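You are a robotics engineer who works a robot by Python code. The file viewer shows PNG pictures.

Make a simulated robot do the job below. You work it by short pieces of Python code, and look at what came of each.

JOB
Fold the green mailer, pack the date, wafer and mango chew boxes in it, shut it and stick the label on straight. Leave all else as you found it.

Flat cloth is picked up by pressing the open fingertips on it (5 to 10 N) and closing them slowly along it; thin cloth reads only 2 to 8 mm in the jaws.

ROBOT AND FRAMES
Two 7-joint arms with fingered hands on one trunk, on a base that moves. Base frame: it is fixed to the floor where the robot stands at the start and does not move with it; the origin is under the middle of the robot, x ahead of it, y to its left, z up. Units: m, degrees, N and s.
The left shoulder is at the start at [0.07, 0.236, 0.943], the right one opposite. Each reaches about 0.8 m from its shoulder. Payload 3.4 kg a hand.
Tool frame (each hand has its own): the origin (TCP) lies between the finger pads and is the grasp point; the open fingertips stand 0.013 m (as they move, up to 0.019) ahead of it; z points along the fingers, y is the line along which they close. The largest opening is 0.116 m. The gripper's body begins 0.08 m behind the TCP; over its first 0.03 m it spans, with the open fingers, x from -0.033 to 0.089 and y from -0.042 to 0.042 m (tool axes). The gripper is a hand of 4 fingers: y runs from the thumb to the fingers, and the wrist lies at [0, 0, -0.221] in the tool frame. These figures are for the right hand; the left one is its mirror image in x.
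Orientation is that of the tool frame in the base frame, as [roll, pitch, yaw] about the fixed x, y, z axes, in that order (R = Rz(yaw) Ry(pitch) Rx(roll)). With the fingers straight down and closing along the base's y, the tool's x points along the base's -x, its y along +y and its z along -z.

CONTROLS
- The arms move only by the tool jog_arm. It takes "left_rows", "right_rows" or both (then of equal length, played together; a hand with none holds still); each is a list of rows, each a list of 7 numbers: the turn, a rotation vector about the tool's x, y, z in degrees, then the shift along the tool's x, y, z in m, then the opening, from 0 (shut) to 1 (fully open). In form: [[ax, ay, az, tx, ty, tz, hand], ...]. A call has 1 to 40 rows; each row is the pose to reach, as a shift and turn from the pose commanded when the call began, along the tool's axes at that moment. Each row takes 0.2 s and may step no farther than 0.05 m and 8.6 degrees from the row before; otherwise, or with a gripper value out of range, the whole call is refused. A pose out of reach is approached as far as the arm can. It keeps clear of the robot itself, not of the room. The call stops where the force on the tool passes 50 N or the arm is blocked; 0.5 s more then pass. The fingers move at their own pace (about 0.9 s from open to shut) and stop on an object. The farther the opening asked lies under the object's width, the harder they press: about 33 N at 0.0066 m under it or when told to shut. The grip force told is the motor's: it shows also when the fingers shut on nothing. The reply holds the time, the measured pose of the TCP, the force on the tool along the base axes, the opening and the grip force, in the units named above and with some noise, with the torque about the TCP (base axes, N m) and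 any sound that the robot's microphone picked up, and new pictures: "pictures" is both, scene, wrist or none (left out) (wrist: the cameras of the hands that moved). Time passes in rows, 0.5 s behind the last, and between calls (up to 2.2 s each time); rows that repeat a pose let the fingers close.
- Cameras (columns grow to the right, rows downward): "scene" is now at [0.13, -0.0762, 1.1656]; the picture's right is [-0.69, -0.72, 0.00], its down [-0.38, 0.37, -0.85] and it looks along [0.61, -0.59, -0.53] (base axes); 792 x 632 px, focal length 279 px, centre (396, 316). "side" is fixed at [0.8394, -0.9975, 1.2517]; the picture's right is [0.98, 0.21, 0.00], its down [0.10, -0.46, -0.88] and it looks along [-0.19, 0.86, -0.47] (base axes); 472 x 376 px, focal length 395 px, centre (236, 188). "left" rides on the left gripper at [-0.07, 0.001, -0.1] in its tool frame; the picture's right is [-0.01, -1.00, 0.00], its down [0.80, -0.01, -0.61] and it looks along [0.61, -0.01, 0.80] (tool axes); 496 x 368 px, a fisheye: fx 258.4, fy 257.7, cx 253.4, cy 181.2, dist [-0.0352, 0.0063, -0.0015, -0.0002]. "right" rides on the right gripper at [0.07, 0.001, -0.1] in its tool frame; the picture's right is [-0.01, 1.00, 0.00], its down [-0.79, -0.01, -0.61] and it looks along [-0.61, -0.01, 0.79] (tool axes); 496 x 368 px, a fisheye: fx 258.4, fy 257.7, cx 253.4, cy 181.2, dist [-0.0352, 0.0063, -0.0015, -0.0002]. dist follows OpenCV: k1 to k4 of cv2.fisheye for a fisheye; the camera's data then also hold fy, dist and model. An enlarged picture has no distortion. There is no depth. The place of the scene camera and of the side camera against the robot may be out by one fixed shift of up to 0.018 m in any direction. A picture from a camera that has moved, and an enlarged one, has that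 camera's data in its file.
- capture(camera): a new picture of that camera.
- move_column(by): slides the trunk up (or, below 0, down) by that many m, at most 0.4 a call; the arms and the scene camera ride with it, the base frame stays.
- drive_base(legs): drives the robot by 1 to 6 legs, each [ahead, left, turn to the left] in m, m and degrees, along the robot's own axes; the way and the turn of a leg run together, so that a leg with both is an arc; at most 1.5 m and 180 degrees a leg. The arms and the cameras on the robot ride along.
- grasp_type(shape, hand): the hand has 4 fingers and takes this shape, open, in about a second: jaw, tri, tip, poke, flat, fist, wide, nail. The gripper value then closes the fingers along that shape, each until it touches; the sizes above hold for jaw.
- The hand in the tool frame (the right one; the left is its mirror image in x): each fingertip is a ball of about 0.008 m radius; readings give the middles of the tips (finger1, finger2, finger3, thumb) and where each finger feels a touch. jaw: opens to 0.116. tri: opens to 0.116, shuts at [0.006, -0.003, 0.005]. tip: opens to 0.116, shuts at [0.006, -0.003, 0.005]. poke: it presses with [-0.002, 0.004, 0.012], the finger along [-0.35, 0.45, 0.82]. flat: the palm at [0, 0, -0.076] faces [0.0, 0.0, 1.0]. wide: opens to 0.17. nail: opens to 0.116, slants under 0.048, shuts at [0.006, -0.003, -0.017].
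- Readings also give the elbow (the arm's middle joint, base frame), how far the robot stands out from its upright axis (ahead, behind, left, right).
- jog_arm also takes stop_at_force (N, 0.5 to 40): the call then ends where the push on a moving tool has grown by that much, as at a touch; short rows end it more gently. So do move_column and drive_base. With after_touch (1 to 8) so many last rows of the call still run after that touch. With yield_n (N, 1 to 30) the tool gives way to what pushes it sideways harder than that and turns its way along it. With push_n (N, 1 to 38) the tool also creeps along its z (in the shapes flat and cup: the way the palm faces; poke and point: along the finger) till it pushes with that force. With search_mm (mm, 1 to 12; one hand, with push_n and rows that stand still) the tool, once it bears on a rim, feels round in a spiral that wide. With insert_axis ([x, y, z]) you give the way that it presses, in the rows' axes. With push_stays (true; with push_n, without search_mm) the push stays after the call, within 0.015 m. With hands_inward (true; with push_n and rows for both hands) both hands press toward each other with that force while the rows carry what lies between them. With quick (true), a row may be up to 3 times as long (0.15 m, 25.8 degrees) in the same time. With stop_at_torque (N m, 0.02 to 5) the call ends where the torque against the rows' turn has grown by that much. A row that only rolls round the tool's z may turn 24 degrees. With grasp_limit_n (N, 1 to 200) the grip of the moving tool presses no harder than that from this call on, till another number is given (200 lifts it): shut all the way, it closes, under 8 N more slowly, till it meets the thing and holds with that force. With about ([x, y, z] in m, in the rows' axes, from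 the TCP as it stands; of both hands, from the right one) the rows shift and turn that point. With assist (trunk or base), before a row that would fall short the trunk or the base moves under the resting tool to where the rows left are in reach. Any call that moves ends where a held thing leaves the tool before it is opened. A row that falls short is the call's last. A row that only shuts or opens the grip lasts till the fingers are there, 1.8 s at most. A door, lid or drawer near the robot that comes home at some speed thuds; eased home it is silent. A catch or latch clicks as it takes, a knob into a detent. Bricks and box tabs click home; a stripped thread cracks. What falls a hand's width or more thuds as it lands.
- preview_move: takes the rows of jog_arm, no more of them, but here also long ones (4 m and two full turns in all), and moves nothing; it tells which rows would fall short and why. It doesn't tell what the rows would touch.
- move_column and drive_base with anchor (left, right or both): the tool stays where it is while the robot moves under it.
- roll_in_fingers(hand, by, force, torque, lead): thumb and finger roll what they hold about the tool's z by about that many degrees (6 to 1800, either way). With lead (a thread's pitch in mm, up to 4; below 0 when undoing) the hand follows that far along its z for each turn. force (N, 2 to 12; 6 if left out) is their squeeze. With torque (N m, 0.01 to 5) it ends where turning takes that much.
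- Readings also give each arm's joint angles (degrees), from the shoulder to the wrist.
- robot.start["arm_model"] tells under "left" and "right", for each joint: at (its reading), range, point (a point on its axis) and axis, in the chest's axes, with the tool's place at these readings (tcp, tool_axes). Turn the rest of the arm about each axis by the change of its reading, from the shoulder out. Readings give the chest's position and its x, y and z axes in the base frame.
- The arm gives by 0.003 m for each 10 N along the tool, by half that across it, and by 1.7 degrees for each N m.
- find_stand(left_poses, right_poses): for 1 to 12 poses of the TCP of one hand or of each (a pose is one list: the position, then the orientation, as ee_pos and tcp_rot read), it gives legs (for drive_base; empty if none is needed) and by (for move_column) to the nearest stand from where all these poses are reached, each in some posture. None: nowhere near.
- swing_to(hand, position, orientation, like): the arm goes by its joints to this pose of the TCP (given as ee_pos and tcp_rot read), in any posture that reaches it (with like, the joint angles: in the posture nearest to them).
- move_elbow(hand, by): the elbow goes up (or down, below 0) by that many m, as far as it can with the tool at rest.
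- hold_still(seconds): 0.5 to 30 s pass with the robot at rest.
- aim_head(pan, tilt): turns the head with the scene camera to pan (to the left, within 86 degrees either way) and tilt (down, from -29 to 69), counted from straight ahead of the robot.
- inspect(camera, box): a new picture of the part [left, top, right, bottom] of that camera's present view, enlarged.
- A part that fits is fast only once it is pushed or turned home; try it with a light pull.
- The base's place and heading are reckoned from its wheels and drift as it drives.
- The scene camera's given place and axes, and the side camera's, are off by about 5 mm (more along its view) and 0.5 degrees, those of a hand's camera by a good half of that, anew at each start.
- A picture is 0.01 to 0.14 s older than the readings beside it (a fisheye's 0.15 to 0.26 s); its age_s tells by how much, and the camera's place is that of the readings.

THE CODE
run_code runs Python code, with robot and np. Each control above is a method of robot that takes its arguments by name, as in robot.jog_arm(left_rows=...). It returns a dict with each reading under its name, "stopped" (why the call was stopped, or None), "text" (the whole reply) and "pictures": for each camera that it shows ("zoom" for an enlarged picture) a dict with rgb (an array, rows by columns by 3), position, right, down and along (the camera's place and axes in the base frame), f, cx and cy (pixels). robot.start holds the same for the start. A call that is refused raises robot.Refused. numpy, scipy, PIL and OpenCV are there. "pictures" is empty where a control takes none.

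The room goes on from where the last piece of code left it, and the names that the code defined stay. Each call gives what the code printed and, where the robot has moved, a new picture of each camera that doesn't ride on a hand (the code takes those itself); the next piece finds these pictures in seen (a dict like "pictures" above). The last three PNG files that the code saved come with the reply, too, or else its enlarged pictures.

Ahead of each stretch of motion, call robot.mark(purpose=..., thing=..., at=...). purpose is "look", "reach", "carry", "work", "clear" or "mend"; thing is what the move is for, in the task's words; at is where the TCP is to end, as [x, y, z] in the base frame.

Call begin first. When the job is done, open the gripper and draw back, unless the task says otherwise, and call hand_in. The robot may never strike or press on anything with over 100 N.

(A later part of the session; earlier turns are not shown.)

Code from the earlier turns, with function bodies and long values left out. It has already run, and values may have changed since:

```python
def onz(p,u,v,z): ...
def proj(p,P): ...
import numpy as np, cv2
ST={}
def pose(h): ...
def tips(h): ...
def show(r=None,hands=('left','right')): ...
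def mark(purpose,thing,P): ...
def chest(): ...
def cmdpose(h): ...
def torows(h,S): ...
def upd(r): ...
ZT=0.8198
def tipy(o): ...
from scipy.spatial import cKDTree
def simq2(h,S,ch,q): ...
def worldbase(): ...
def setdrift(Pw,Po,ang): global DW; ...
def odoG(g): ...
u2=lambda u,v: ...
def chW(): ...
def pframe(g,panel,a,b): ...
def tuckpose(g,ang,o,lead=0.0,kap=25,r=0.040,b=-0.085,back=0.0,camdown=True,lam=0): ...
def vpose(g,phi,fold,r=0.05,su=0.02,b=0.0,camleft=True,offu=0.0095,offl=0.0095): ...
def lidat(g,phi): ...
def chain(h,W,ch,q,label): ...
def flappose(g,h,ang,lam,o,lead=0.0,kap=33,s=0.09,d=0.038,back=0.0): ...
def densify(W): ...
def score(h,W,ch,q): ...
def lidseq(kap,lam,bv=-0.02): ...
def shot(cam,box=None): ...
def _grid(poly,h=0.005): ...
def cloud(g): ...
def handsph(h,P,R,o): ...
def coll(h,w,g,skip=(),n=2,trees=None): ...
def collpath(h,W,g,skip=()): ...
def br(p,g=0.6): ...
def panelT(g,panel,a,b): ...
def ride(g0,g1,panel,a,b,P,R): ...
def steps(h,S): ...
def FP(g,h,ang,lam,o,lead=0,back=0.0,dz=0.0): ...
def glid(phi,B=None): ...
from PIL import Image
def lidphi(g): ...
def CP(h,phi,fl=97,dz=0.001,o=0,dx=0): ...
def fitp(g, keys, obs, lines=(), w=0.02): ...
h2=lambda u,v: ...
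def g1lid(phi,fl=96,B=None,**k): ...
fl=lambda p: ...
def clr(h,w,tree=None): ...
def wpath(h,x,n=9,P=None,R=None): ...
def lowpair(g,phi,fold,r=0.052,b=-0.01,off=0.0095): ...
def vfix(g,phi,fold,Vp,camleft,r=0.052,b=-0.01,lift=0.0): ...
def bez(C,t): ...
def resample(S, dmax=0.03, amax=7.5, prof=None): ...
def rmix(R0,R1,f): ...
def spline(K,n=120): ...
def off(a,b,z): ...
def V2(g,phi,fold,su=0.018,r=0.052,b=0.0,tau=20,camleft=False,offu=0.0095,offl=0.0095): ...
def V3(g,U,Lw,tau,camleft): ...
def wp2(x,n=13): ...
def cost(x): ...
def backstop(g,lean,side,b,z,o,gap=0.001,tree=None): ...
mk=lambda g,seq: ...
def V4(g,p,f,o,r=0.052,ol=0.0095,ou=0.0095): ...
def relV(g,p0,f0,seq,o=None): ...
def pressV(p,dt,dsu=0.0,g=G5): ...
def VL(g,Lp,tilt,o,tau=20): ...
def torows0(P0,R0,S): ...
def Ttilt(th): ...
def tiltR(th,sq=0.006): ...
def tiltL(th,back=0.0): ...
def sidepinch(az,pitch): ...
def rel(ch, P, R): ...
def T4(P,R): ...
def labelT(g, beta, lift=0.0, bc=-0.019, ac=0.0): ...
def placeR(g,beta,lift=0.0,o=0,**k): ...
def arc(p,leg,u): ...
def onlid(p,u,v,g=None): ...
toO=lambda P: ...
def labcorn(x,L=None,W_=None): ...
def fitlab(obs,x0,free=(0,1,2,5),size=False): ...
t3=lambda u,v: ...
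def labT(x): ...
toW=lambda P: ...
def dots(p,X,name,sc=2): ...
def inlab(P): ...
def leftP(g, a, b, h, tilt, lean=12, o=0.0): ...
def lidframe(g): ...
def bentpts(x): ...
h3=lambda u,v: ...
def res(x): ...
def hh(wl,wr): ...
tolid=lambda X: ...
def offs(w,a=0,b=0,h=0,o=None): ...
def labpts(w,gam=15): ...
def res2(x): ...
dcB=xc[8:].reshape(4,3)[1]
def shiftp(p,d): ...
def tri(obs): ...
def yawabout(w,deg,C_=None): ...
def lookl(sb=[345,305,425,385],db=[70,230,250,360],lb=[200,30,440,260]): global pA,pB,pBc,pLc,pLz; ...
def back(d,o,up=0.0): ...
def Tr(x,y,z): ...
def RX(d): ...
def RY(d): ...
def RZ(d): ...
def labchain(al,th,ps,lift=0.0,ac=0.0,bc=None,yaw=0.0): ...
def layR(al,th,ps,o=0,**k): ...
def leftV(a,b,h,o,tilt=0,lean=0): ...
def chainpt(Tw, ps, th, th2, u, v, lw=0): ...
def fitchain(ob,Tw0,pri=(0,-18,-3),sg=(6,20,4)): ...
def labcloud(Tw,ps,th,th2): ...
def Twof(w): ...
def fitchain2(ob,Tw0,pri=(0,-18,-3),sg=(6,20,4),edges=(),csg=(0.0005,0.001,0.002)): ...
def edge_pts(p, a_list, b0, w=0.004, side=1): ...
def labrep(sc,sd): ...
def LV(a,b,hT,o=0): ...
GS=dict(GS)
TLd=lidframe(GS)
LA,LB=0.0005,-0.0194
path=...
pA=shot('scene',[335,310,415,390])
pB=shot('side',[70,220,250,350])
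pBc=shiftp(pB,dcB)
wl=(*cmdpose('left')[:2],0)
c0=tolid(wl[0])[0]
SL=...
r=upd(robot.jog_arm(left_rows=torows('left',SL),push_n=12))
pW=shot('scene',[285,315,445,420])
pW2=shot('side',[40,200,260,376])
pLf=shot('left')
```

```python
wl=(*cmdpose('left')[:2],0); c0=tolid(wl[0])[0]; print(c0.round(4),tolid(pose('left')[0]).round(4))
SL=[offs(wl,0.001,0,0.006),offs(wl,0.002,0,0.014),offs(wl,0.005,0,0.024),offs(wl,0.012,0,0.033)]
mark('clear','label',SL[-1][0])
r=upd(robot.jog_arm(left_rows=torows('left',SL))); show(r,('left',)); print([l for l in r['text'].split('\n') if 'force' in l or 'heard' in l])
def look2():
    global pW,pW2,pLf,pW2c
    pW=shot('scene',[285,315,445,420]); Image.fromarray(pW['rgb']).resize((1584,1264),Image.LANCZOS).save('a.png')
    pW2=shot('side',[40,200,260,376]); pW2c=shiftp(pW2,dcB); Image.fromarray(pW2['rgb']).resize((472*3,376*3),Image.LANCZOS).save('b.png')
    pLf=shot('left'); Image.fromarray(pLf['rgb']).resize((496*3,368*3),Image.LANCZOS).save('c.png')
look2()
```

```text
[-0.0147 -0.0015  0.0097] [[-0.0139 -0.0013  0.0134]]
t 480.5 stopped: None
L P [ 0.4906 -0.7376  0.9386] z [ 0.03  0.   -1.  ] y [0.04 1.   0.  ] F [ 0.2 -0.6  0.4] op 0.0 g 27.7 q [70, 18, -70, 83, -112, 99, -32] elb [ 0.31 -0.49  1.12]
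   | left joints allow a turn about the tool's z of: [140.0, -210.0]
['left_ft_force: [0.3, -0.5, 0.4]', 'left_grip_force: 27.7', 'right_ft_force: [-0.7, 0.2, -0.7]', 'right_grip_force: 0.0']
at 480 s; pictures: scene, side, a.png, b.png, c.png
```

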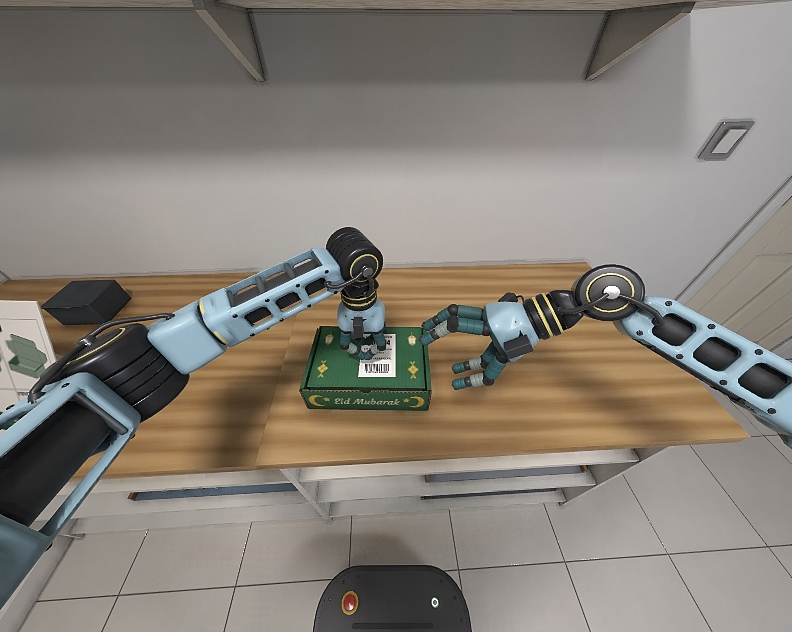

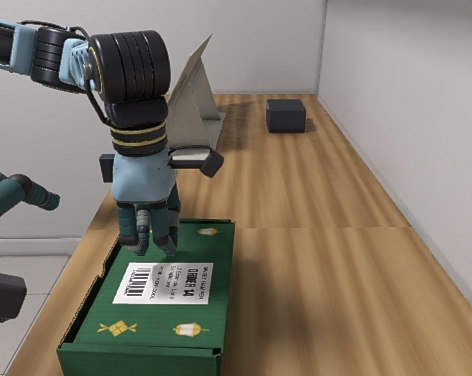

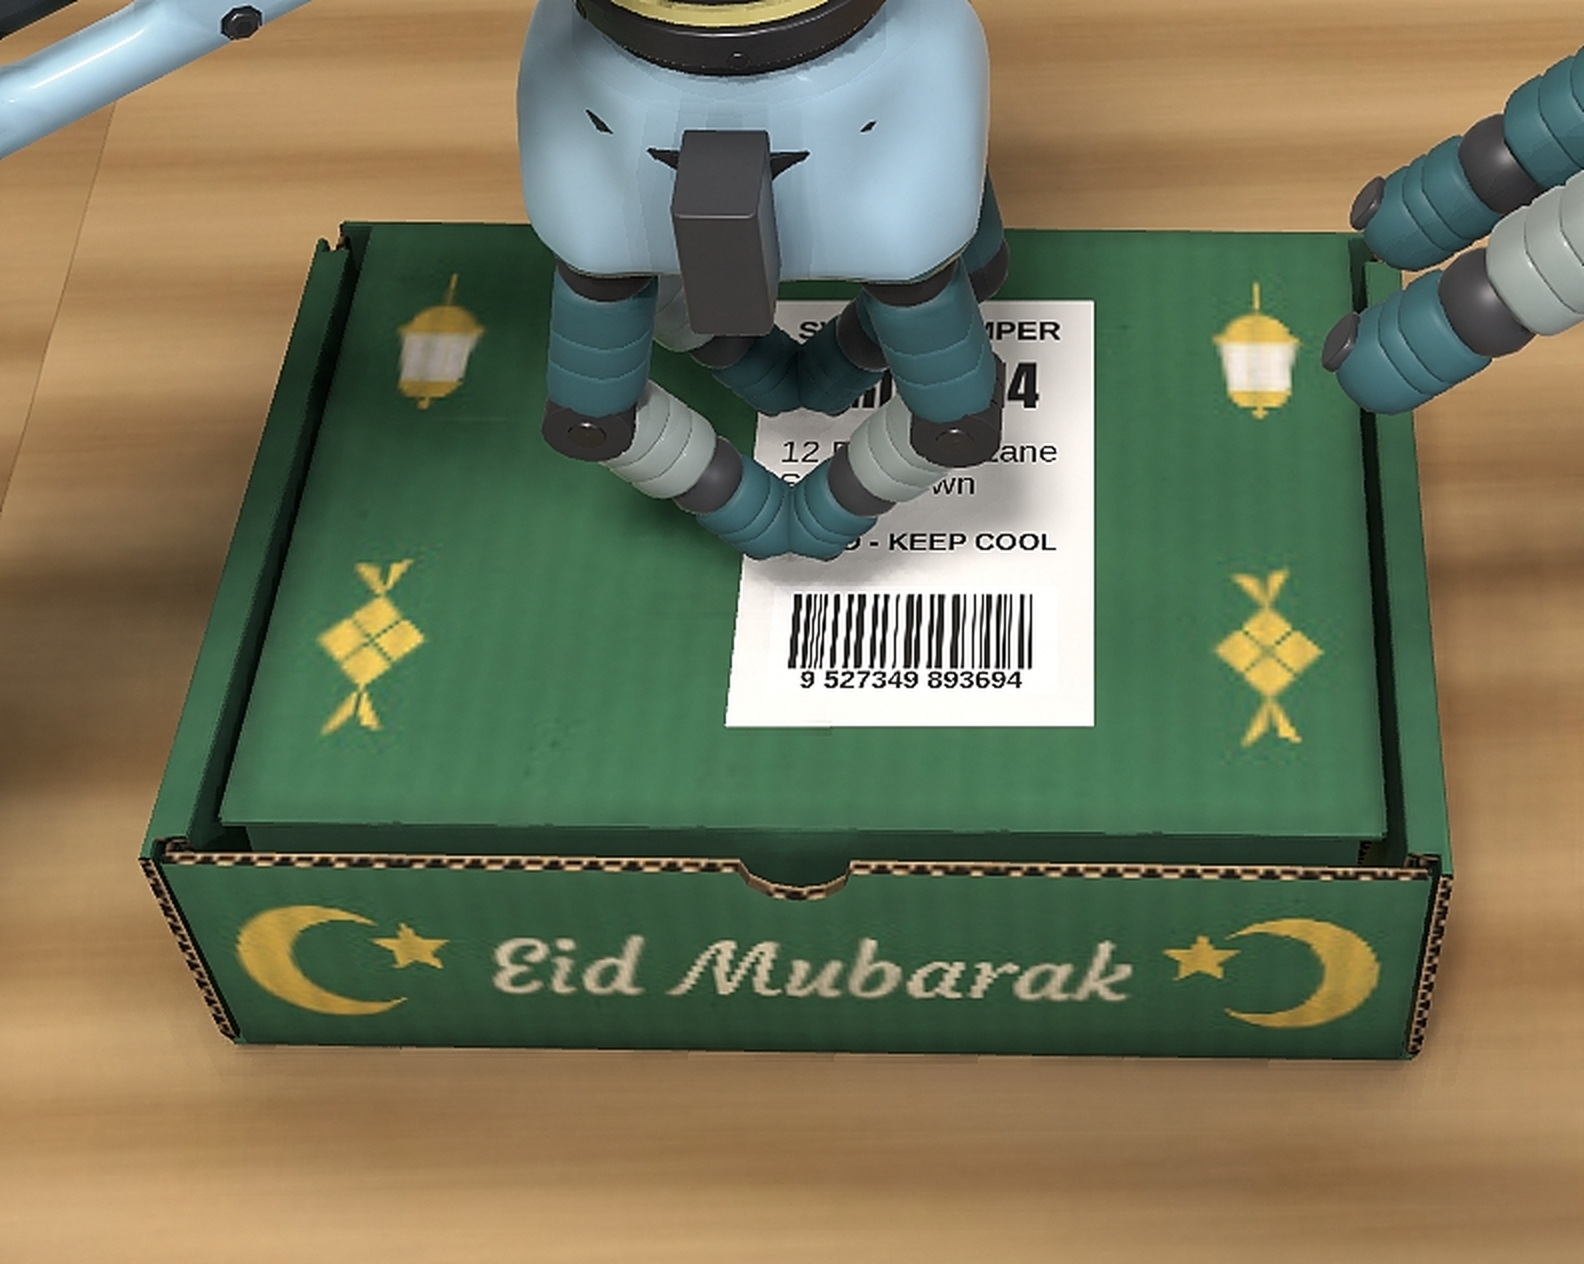

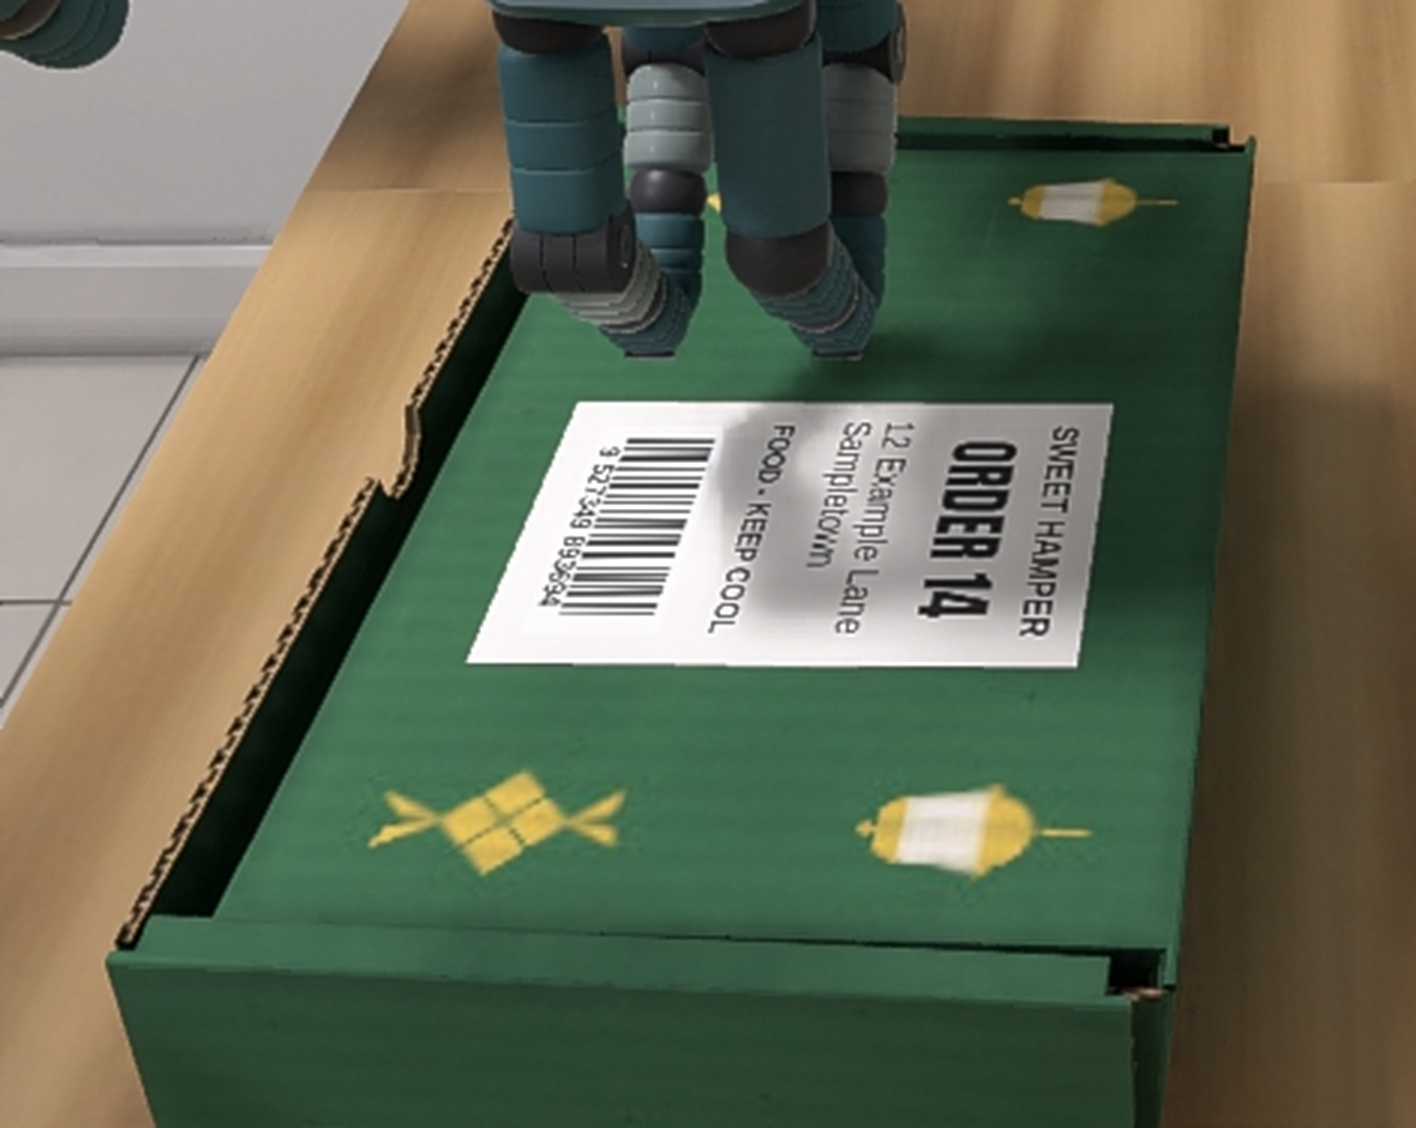

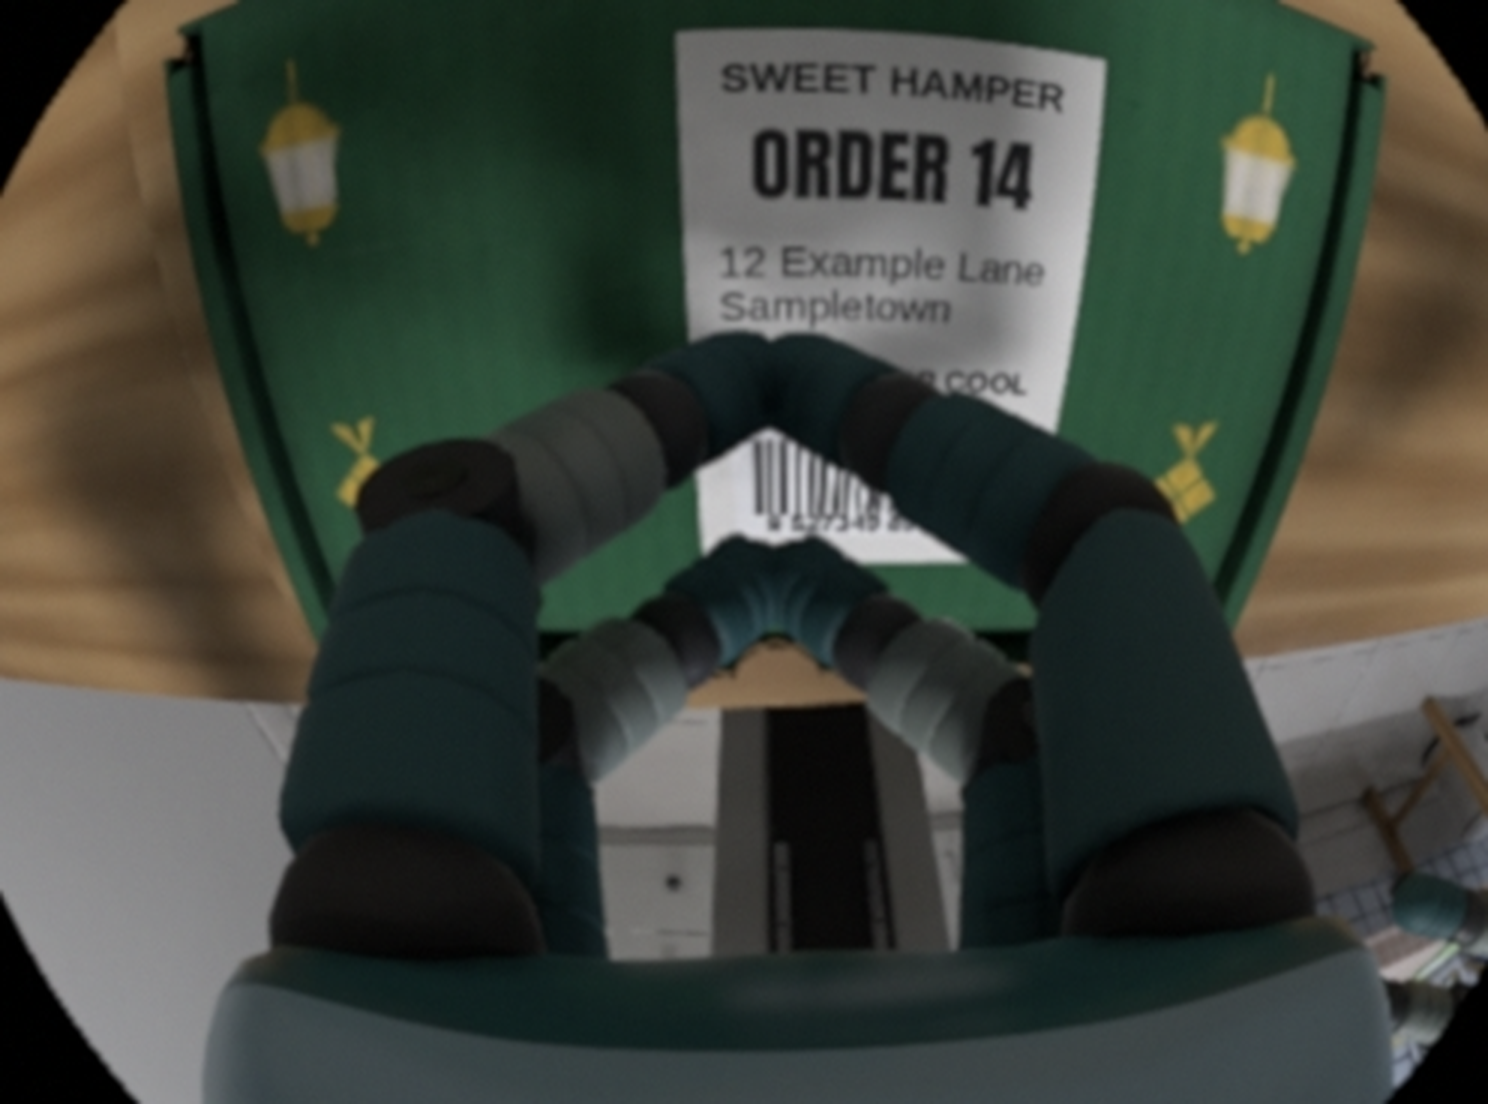

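```python
BLp,BRp=onz(pW,*h2(236,1043),ZT),onz(pW,*h2(1410,1058),ZT); print('front bottom',BLp.round(4),BRp.round(4),np.degrees(np.arctan2(-(BLp-BRp)[0],(BLp-BRp)[1])).round(2))
print('lid lm',[onlid(pW,*h2(*uv))[1].round(4) for uv in((371,638),(1268,651),(423,409),(1260,418),(725,726),(1094,727),(1094,301))])
print('back edge',tri([(pW,h2(343,222)),(pW2c,h3(1254,137))]))
print('front top R',tri([(pW,h2(1432,875)),(pW2c,h3(122,945))]),'notch R',tri([(pW,h2(851,864)),(pW2c,h3(375,481))]))
# model of the leaning state
def fitG(g0):
    keys=['x','y','yaw','B','lid']
    def mk(x):
        g=dict(g0); g.update({k:v for k,v in zip(keys,x)}); return g
    def f(x):
        g=mk(x); T=lidframe(g); r=[]
        for p,ab,uv in [(pW,(-0.0385,0.0955),h2(371,638)),(pW,(-0.0385,-0.0957),h2(1268,651)),(pW,(0.0237,0.0955),h2(423,409)),(pW,(0.0237,-0.0957),h2(1260,418)),(pW2c,(-0.0375,-0.096),h3(504,822)),(pW2c,(0.0245,-0.096),h3(857,828)),(pW2c,(0.0235,0.097),h3(1008,202))]:
            X=(T@np.array([*ab,0,1]))[:3]; r+=list((proj(p,X)[0]-np.array(uv))*np.linalg.norm(X-p['position'])/p['f']*1000)
        return r
    return mk,f
print('old tray front-bottom by model',[tolid(X).round(4) for X in (BLp,BRp)])
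Fc=cloud(GS)['F']; Bc=cloud(GS)['B']; print('F',tolid(Fc).min(0).round(4),tolid(Fc).max(0).round(4),'B',tolid(Bc).min(0).round(4),tolid(Bc).max(0).round(4))
print(Fc.min(0).round(4),Fc.max(0).round(4))
```

```text
front bottom [ 0.4192 -0.6093  0.8198] [ 0.4126 -0.8666  0.8198] -1.47
lid lm [array([-0.0279,  0.0926]), array([-0.0267, -0.0985]), array([0.0331, 0.093 ]), array([ 0.0351, -0.098 ]), array([-0.0475,  0.0148]), array([-0.0459, -0.0619]), array([ 0.0687, -0.0594])]
back edge (array([ 0.0908,  0.1239, -0.0011]), [0.0006, 0.0006])
front top R (array([-0.0794, -0.1299,  0.0024]), [0.0001, 0.0001]) notch R (array([-0.0803, -0.0146,  0.0032]), [0.0003, 0.0003])
old tray front-bottom by model [array([[-0.0839,  0.1252, -0.0757]]), array([[-0.0814, -0.1321, -0.0758]])]
F [-0.0849 -0.1257 -0.0742] [-0.0836  0.1257  0.0036] B [ 0.0779 -0.1257 -0.0793] [ 0.0795  0.1257 -0.0015]
[ 0.4081 -0.86    0.8213] [ 0.4181 -0.6088  0.8991]
at 480 s; pictures: none, as the robot has not moved
```

```python
G2=dict(GS); sh=TLd[:3,:3]@np.array([0.0024,-0.003,0]); G2['x']+=sh[0]; G2['y']+=sh[1]; G2['yaw']+=0.55; G2['F']=90; G2['B']=83.6; G2['lid']=98.0
TR2={k:cKDTree(X) for k,X in cloud(G2).items()}
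T2=lidframe(G2); print([((T2@np.array([*ab,0,1]))[:3]-TLd[:3,3])@TLd[:3,:3] for ab in ((-0.0385,0.0955),(-0.0385,-0.0957))])
Bc=tolid(cloud(G2)['B']); print(Bc.max(0).round(4))
wl=(*cmdpose('left')[:2],0); wr=(*cmdpose('right')[:2],0.7)
qL=np.array(ST['left_joint angles'],float); qR=np.array(ST['right_joint angles'],float)
def LW_(a,b,h,tilt,lean=0,yaw=0.55):
    return yawabout(leftV(a,b,h,0,tilt,lean),yaw,(TLd@np.array([a,b,h,1]))[:3])
for ti,le in ((0,0),(12,0),(20,0),(20,-6),(12,-8),(30,0)):
    w=LW_(0.133,-0.005,-0.022,ti,le); S=resample(spline([wl,LW_(0.12,-0.003,0.03,ti,le),w]),0.03,7); o=simq2('left',S,chest(),qL)
    print(ti,le,w[1][:,2].round(2),max(e for q,e,a in o).round(4),o[-1][0].round(0),min(q[3] for q,e,a in o).round(0),coll('left',w,G2,trees=TR2,n=2),coll('left',offs(w,-0.012),G2,trees=TR2,n=3,skip=[('B','tip'),('B','link'),('lid','link'),('lid','tip')]))
print(tolid(tips('right')).round(4))
f1t=np.array(ST['right_fingertips'][0])
def RS(a,b,h,o=0.7,R=None):
    R=wr[1] if R is None else R
    return ((TLd@np.array([a,b,h,1]))[:3]-R@np.array([0.019,tipy(o),0.005]),R,o)
w=RS(-0.0906,-0.005,-0.028); print(coll('right',w,G2,trees=TR2,n=4,skip=[('F','tip')]),hh(LW_(0.11,-0.005,-0.022,20),w),simq2('right',resample(spline([wr,w]),0.03,7),chest(),qR)[-1])
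```

```text
[array([-0.0276,  0.0922, -0.0004]), array([-0.0257, -0.099 , -0.0005])]
[ 0.0926  0.1235 -0.0023]
0 0 [ 0.03 -0.   -1.  ] 0.0144 [  78.  -13.  -74.   11. -112.   76.  -67.] 11.0 [(0.012, 'B', 'link'), (0.012, 'lid', 'link')] [(0.009, 'B', 'knuckle'), (0.009, 'lid', 'knuckle'), (0.052, 'table', 'tip')]
12 0 [ 0.03 -0.21 -0.98] 0.0092 [  77.   -9.  -65.   11. -108.   74.  -74.] 11.0 [(0.011, 'B', 'knuckle'), (0.011, 'lid', 'knuckle')] [(0.001, 'B', 'knuckle'), (0.001, 'lid', 'knuckle'), (0.05, 'table', 'tip')]
20 0 [ 0.02 -0.34 -0.94] 0.0071 [  76.   -6.  -61.   11. -103.   73.  -79.] 11.0 [(0.009, 'B', 'knuckle'), (0.009, 'lid', 'knuckle')] [(-0.003, 'B', 'knuckle'), (-0.003, 'lid', 'knuckle'), (0.049, 'table', 'tip')]
20 -6 [ 0.12 -0.35 -0.93] 0.0 [  71.    1.  -62.   28. -107.   72.  -72.] 28.0 [(0.007, 'B', 'knuckle'), (0.007, 'lid', 'knuckle')] [(-0.005, 'B', 'knuckle'), (-0.005, 'lid', 'knuckle'), (0.047, 'table', 'tip')]
12 -8 [ 0.16 -0.21 -0.96] 0.0 [  72.    1.  -66.   32. -113.   72.  -65.] 32.0 [(0.006, 'B', 'knuckle'), (0.006, 'lid', 'knuckle')] [(-0.004, 'B', 'knuckle'), (-0.004, 'lid', 'knuckle'), (0.047, 'table', 'tip')]
30 0 [ 0.01 -0.5  -0.87] 0.0064 [ 74.  -3. -55.  11. -98.  73. -85.] 11.0 [(0.01, 'B', 'knuckle'), (0.01, 'lid', 'knuckle')] [(-0.002, 'B', 'knuckle'), (-0.001, 'lid', 'knuckle'), (0.048, 'dL', 'prox')]
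[[-0.0845 -0.1672  0.0949]
 [-0.1222 -0.162   0.1036]
 [-0.092  -0.1071  0.1789]
 [-0.0555 -0.1129  0.1688]]
[(-0.001, 'F', 'knuckle'), (0.011, 'lid', 'knuckle'), (0.011, 'tuck', 'knuckle'), (0.039, 'table', 'tip')] (0.095, 'knuckle', 'cam') (array([ 46.0599,  32.8438, -68.0316, 103.3418, -96.4717,  46.0631, -21.4783]), np.float64(7.738765506162411e-07), np.float64(0.00013959920324479612))
at 480 s; pictures: none, as the robot has not moved
```

```python
hc=-0.0085
KL=[wl,LW_(0.055,-0.002,0.045,4,-6),LW_(0.108,-0.003,0.040,7,-12),LW_(0.132,-0.003,0.022,8,-14),LW_(0.135,-0.003,0.003,8,-14),LW_(0.131,-0.003,hc,8,-14)]
KR=[wr,RS(-0.100,-0.105,0.066),RS(-0.114,-0.040,0.020),RS(-0.112,0.003,-0.015),RS(-0.104,0.014,-0.026),RS(-0.0935,0.015,-0.028)]
SL=resample(spline(KL),0.028,7,prof=lambda t:0.03 if t<0.55 else 0.013); SR=resample(spline(KR),0.03,7,prof=lambda t:0.036 if t<0.65 else 0.014)
print(len(SL),len(SR))
n=max(len(SL),len(SR)); SL+= [SL[-1]]*(n-len(SL)); SR+=[SR[-1]]*(n-len(SR))
oL=simq2('left',SL,chest(),qL); oR=simq2('right',SR,chest(),qR)
for a,b,x,y in zip(SL,SR,oL,oR): print(coll('left',a,G2,trees=TR2,n=1),coll('right',b,G2,trees=TR2,n=1),hh(a,b),x[0][3].round(0),round(x[1],4),round(y[1],4))
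for d in (0.005,0.010,0.015,0.02): print(d,coll('left',offs(SL[-1],-d),G2,trees=TR2,n=2),coll('left',offs(SL[-1],-d),G2,trees=TR2,n=1,skip=[('B','tip'),('B','link'),('lid','link'),('lid','tip')]))
print(robot.preview_move(left_rows=torows('left',SL),right_rows=torows('right',SR))['text'][:100])
```

```text
9 9
[(0.033, 'lid', 'tip')] [(0.069, 'oR', 'tip')] (0.062, 'palm', 'tip') 78.0 0.0 0.0
[(0.035, 'lid', 'tip')] [(0.056, 'F', 'tip')] (0.062, 'block', 'tip') 73.0 0.0 0.0
[(0.034, 'lid', 'tip')] [(0.042, 'F', 'tip')] (0.079, 'block', 'link') 68.0 0.0 0.0
[(0.028, 'B', 'tip')] [(0.031, 'F', 'tip')] (0.099, 'block', 'knuckle') 61.0 0.0 0.0
[(0.023, 'B', 'tip')] [(0.026, 'F', 'tip')] (0.107, 'block', 'knuckle') 57.0 0.0 0.0
[(0.021, 'B', 'tip')] [(0.024, 'F', 'link')] (0.109, 'block', 'cam') 54.0 0.0 0.0
[(0.018, 'B', 'tip')] [(0.02, 'F', 'knuckle')] (0.104, 'block', 'cam') 50.0 0.0 0.0
[(0.014, 'B', 'link')] [(0.014, 'F', 'prox')] (0.094, 'block', 'cam') 49.0 0.0 0.0
[(0.007, 'B', 'link')] [(0.001, 'F', 'knuckle')] (0.078, 'block', 'cam') 50.0 0.0 0.0
0.005 [(0.003, 'B', 'link'), (0.003, 'lid', 'link')] [(0.009, 'B', 'knuckle')]
0.01 [(-0.002, 'B', 'link'), (-0.002, 'lid', 'link')] [(0.008, 'B', 'knuckle')]
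0.015 [(-0.006, 'B', 'link'), (-0.006, 'lid', 'link')] [(0.008, 'B', 'knuckle')]
0.02 [(-0.009, 'B', 'link'), (-0.008, 'lid', 'link')] [(0.008, 'lid', 'knuckle')]
every row is in reach
left fingertips at the last pose, as now bent (base frame): [[0.804, -0.563, 0
at 480 s; pictures: scene, side
```

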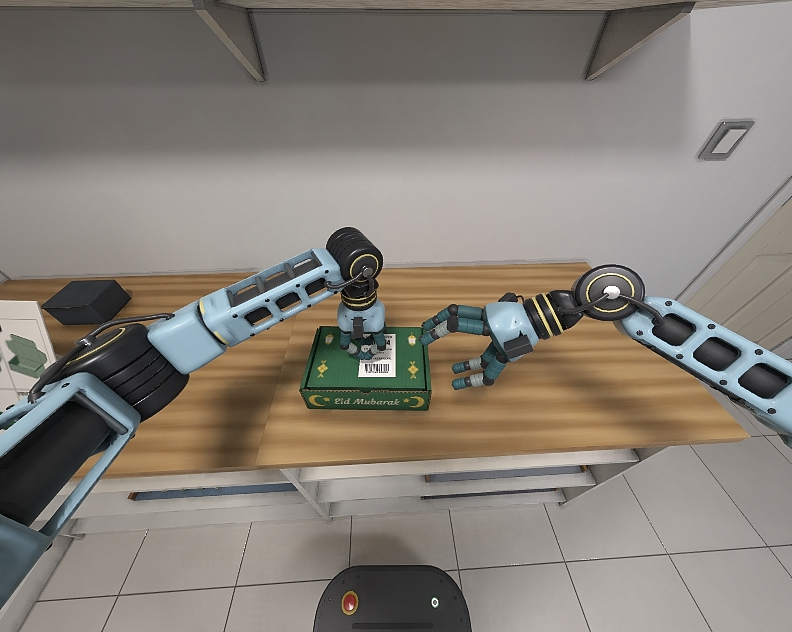

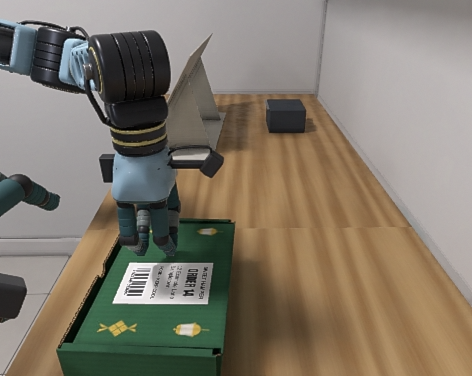

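```python
mark('mend','green mailer',SL[-1][0])
r=upd(robot.jog_arm(left_rows=torows('left',SL),right_rows=torows('right',SR))); show(r)
print(tolid(tips('left')).round(4)); print(tolid(tips('right')).round(4))
ok=r['stopped'] is None and abs(ST['left_ft_force'][2])<2.5
if ok:
    wl=(*cmdpose('left')[:2],0)
    SL=[offs(wl,-d) for d in (0.005,0.009,0.0125,0.016,0.019,0.022,0.025,0.028,0.031,0.034)]
    mark('mend','green mailer',SL[-3][0])
    r=upd(robot.jog_arm(left_rows=torows('left',SL),stop_at_force=11)); show(r)
    print(tolid(tips('left')).round(4)); print(tolid(tips('right')).round(4)); print([l for l in r['text'].split('\n') if 'force' in l or 'heard' in l])
look2()
```

```text
t 483.1 stopped: None
L P [ 0.6251 -0.7438  0.8981] z [ 0.27 -0.15 -0.95] y [ 0.06  0.99 -0.14] F [ 0.3 -0.5 -0.9] op 0.0 g 28.1 q [71, 9, -71, 52, -118, 73, -52] elb [ 0.32 -0.53  1.12]
R P [ 0.4009 -0.6901  0.9115] z [ 0.03  0.81 -0.59] y [-0.3  -0.55 -0.78] F [ 0.4  0.5 -1.2] op 0.0809 g 0.1 q [47, 29, -69, 102, -100, 46, -18] elb [ 0.24 -1.14  1.04]
   | left joints allow a turn about the tool's z of: [120.0, -240.0]
   | right joints allow a turn about the tool's z of: [210.0, -150.0]
[[ 0.1492  0.0037 -0.0039]
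 [ 0.112   0.0018 -0.0135]
 [ 0.1112 -0.0076 -0.0123]
 [ 0.1483 -0.0053 -0.0029]]
[[-0.093   0.0161 -0.0277]
 [-0.1302  0.0229 -0.0197]
 [-0.1     0.0777  0.0555]
 [-0.0635  0.072   0.0454]]
t 485.8 stopped: stopped in row 10 (left hand): the force on the tool changed by as much as was asked; the commanded pose now lies on the row's line, as far along as the tool got
L P [ 0.5997 -0.7414  0.8992] z [ 0.27 -0.15 -0.95] y [ 0.07  0.99 -0.14] F [ 2.1 -0.3  1.2] op 0.0 g 28.1 q [69, 15, -72, 64, -120, 75, -46] elb [ 0.31 -0.51  1.11]
R P [ 0.3977 -0.6919  0.9125] z [ 0.04  0.81 -0.59] y [-0.31 -0.55 -0.77] F [-3.8 -0.9  0.4] op 0.0814 g 0.1 q [46, 30, -69, 103, -101, 46, -16] elb [ 0.24 -1.13  1.04]
   | left_touch: [-, [0.027, 0.0167, -0.01], -, -]
   | right_touch: [[0.0269, 0.0488, -0.0513], -, -, -]
   | left joints allow a turn about the tool's z of: [130.0, -230.0]
   | stopped in row 10 (left hand): the force on the tool changed by as much as was asked; the commanded pose now lies on the row's line, as far along as the tool got
[[ 0.1237  0.0051 -0.002 ]
 [ 0.0865  0.0034 -0.0117]
 [ 0.0857 -0.006  -0.0104]
 [ 0.1228 -0.0039 -0.0009]]
[[-0.0971  0.0149 -0.0279]
 [-0.134   0.0214 -0.0182]
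 [-0.1023  0.076   0.0566]
 [-0.066   0.0697  0.0461]]
['left_ft_force: [2.1, 0.2, 1.2]', 'left_grip_force: 28.1', 'right_ft_force: [-3.5, -1.8, 0.4]', 'right_grip_force: 0.1', "stopped in row 10 (left hand): the force on the tool changed by as much as was asked; the commanded pose now lies on the row's line, as far along as the tool got"]
at 486 s; pictures: scene, side, a.png, b.png, c.png
```

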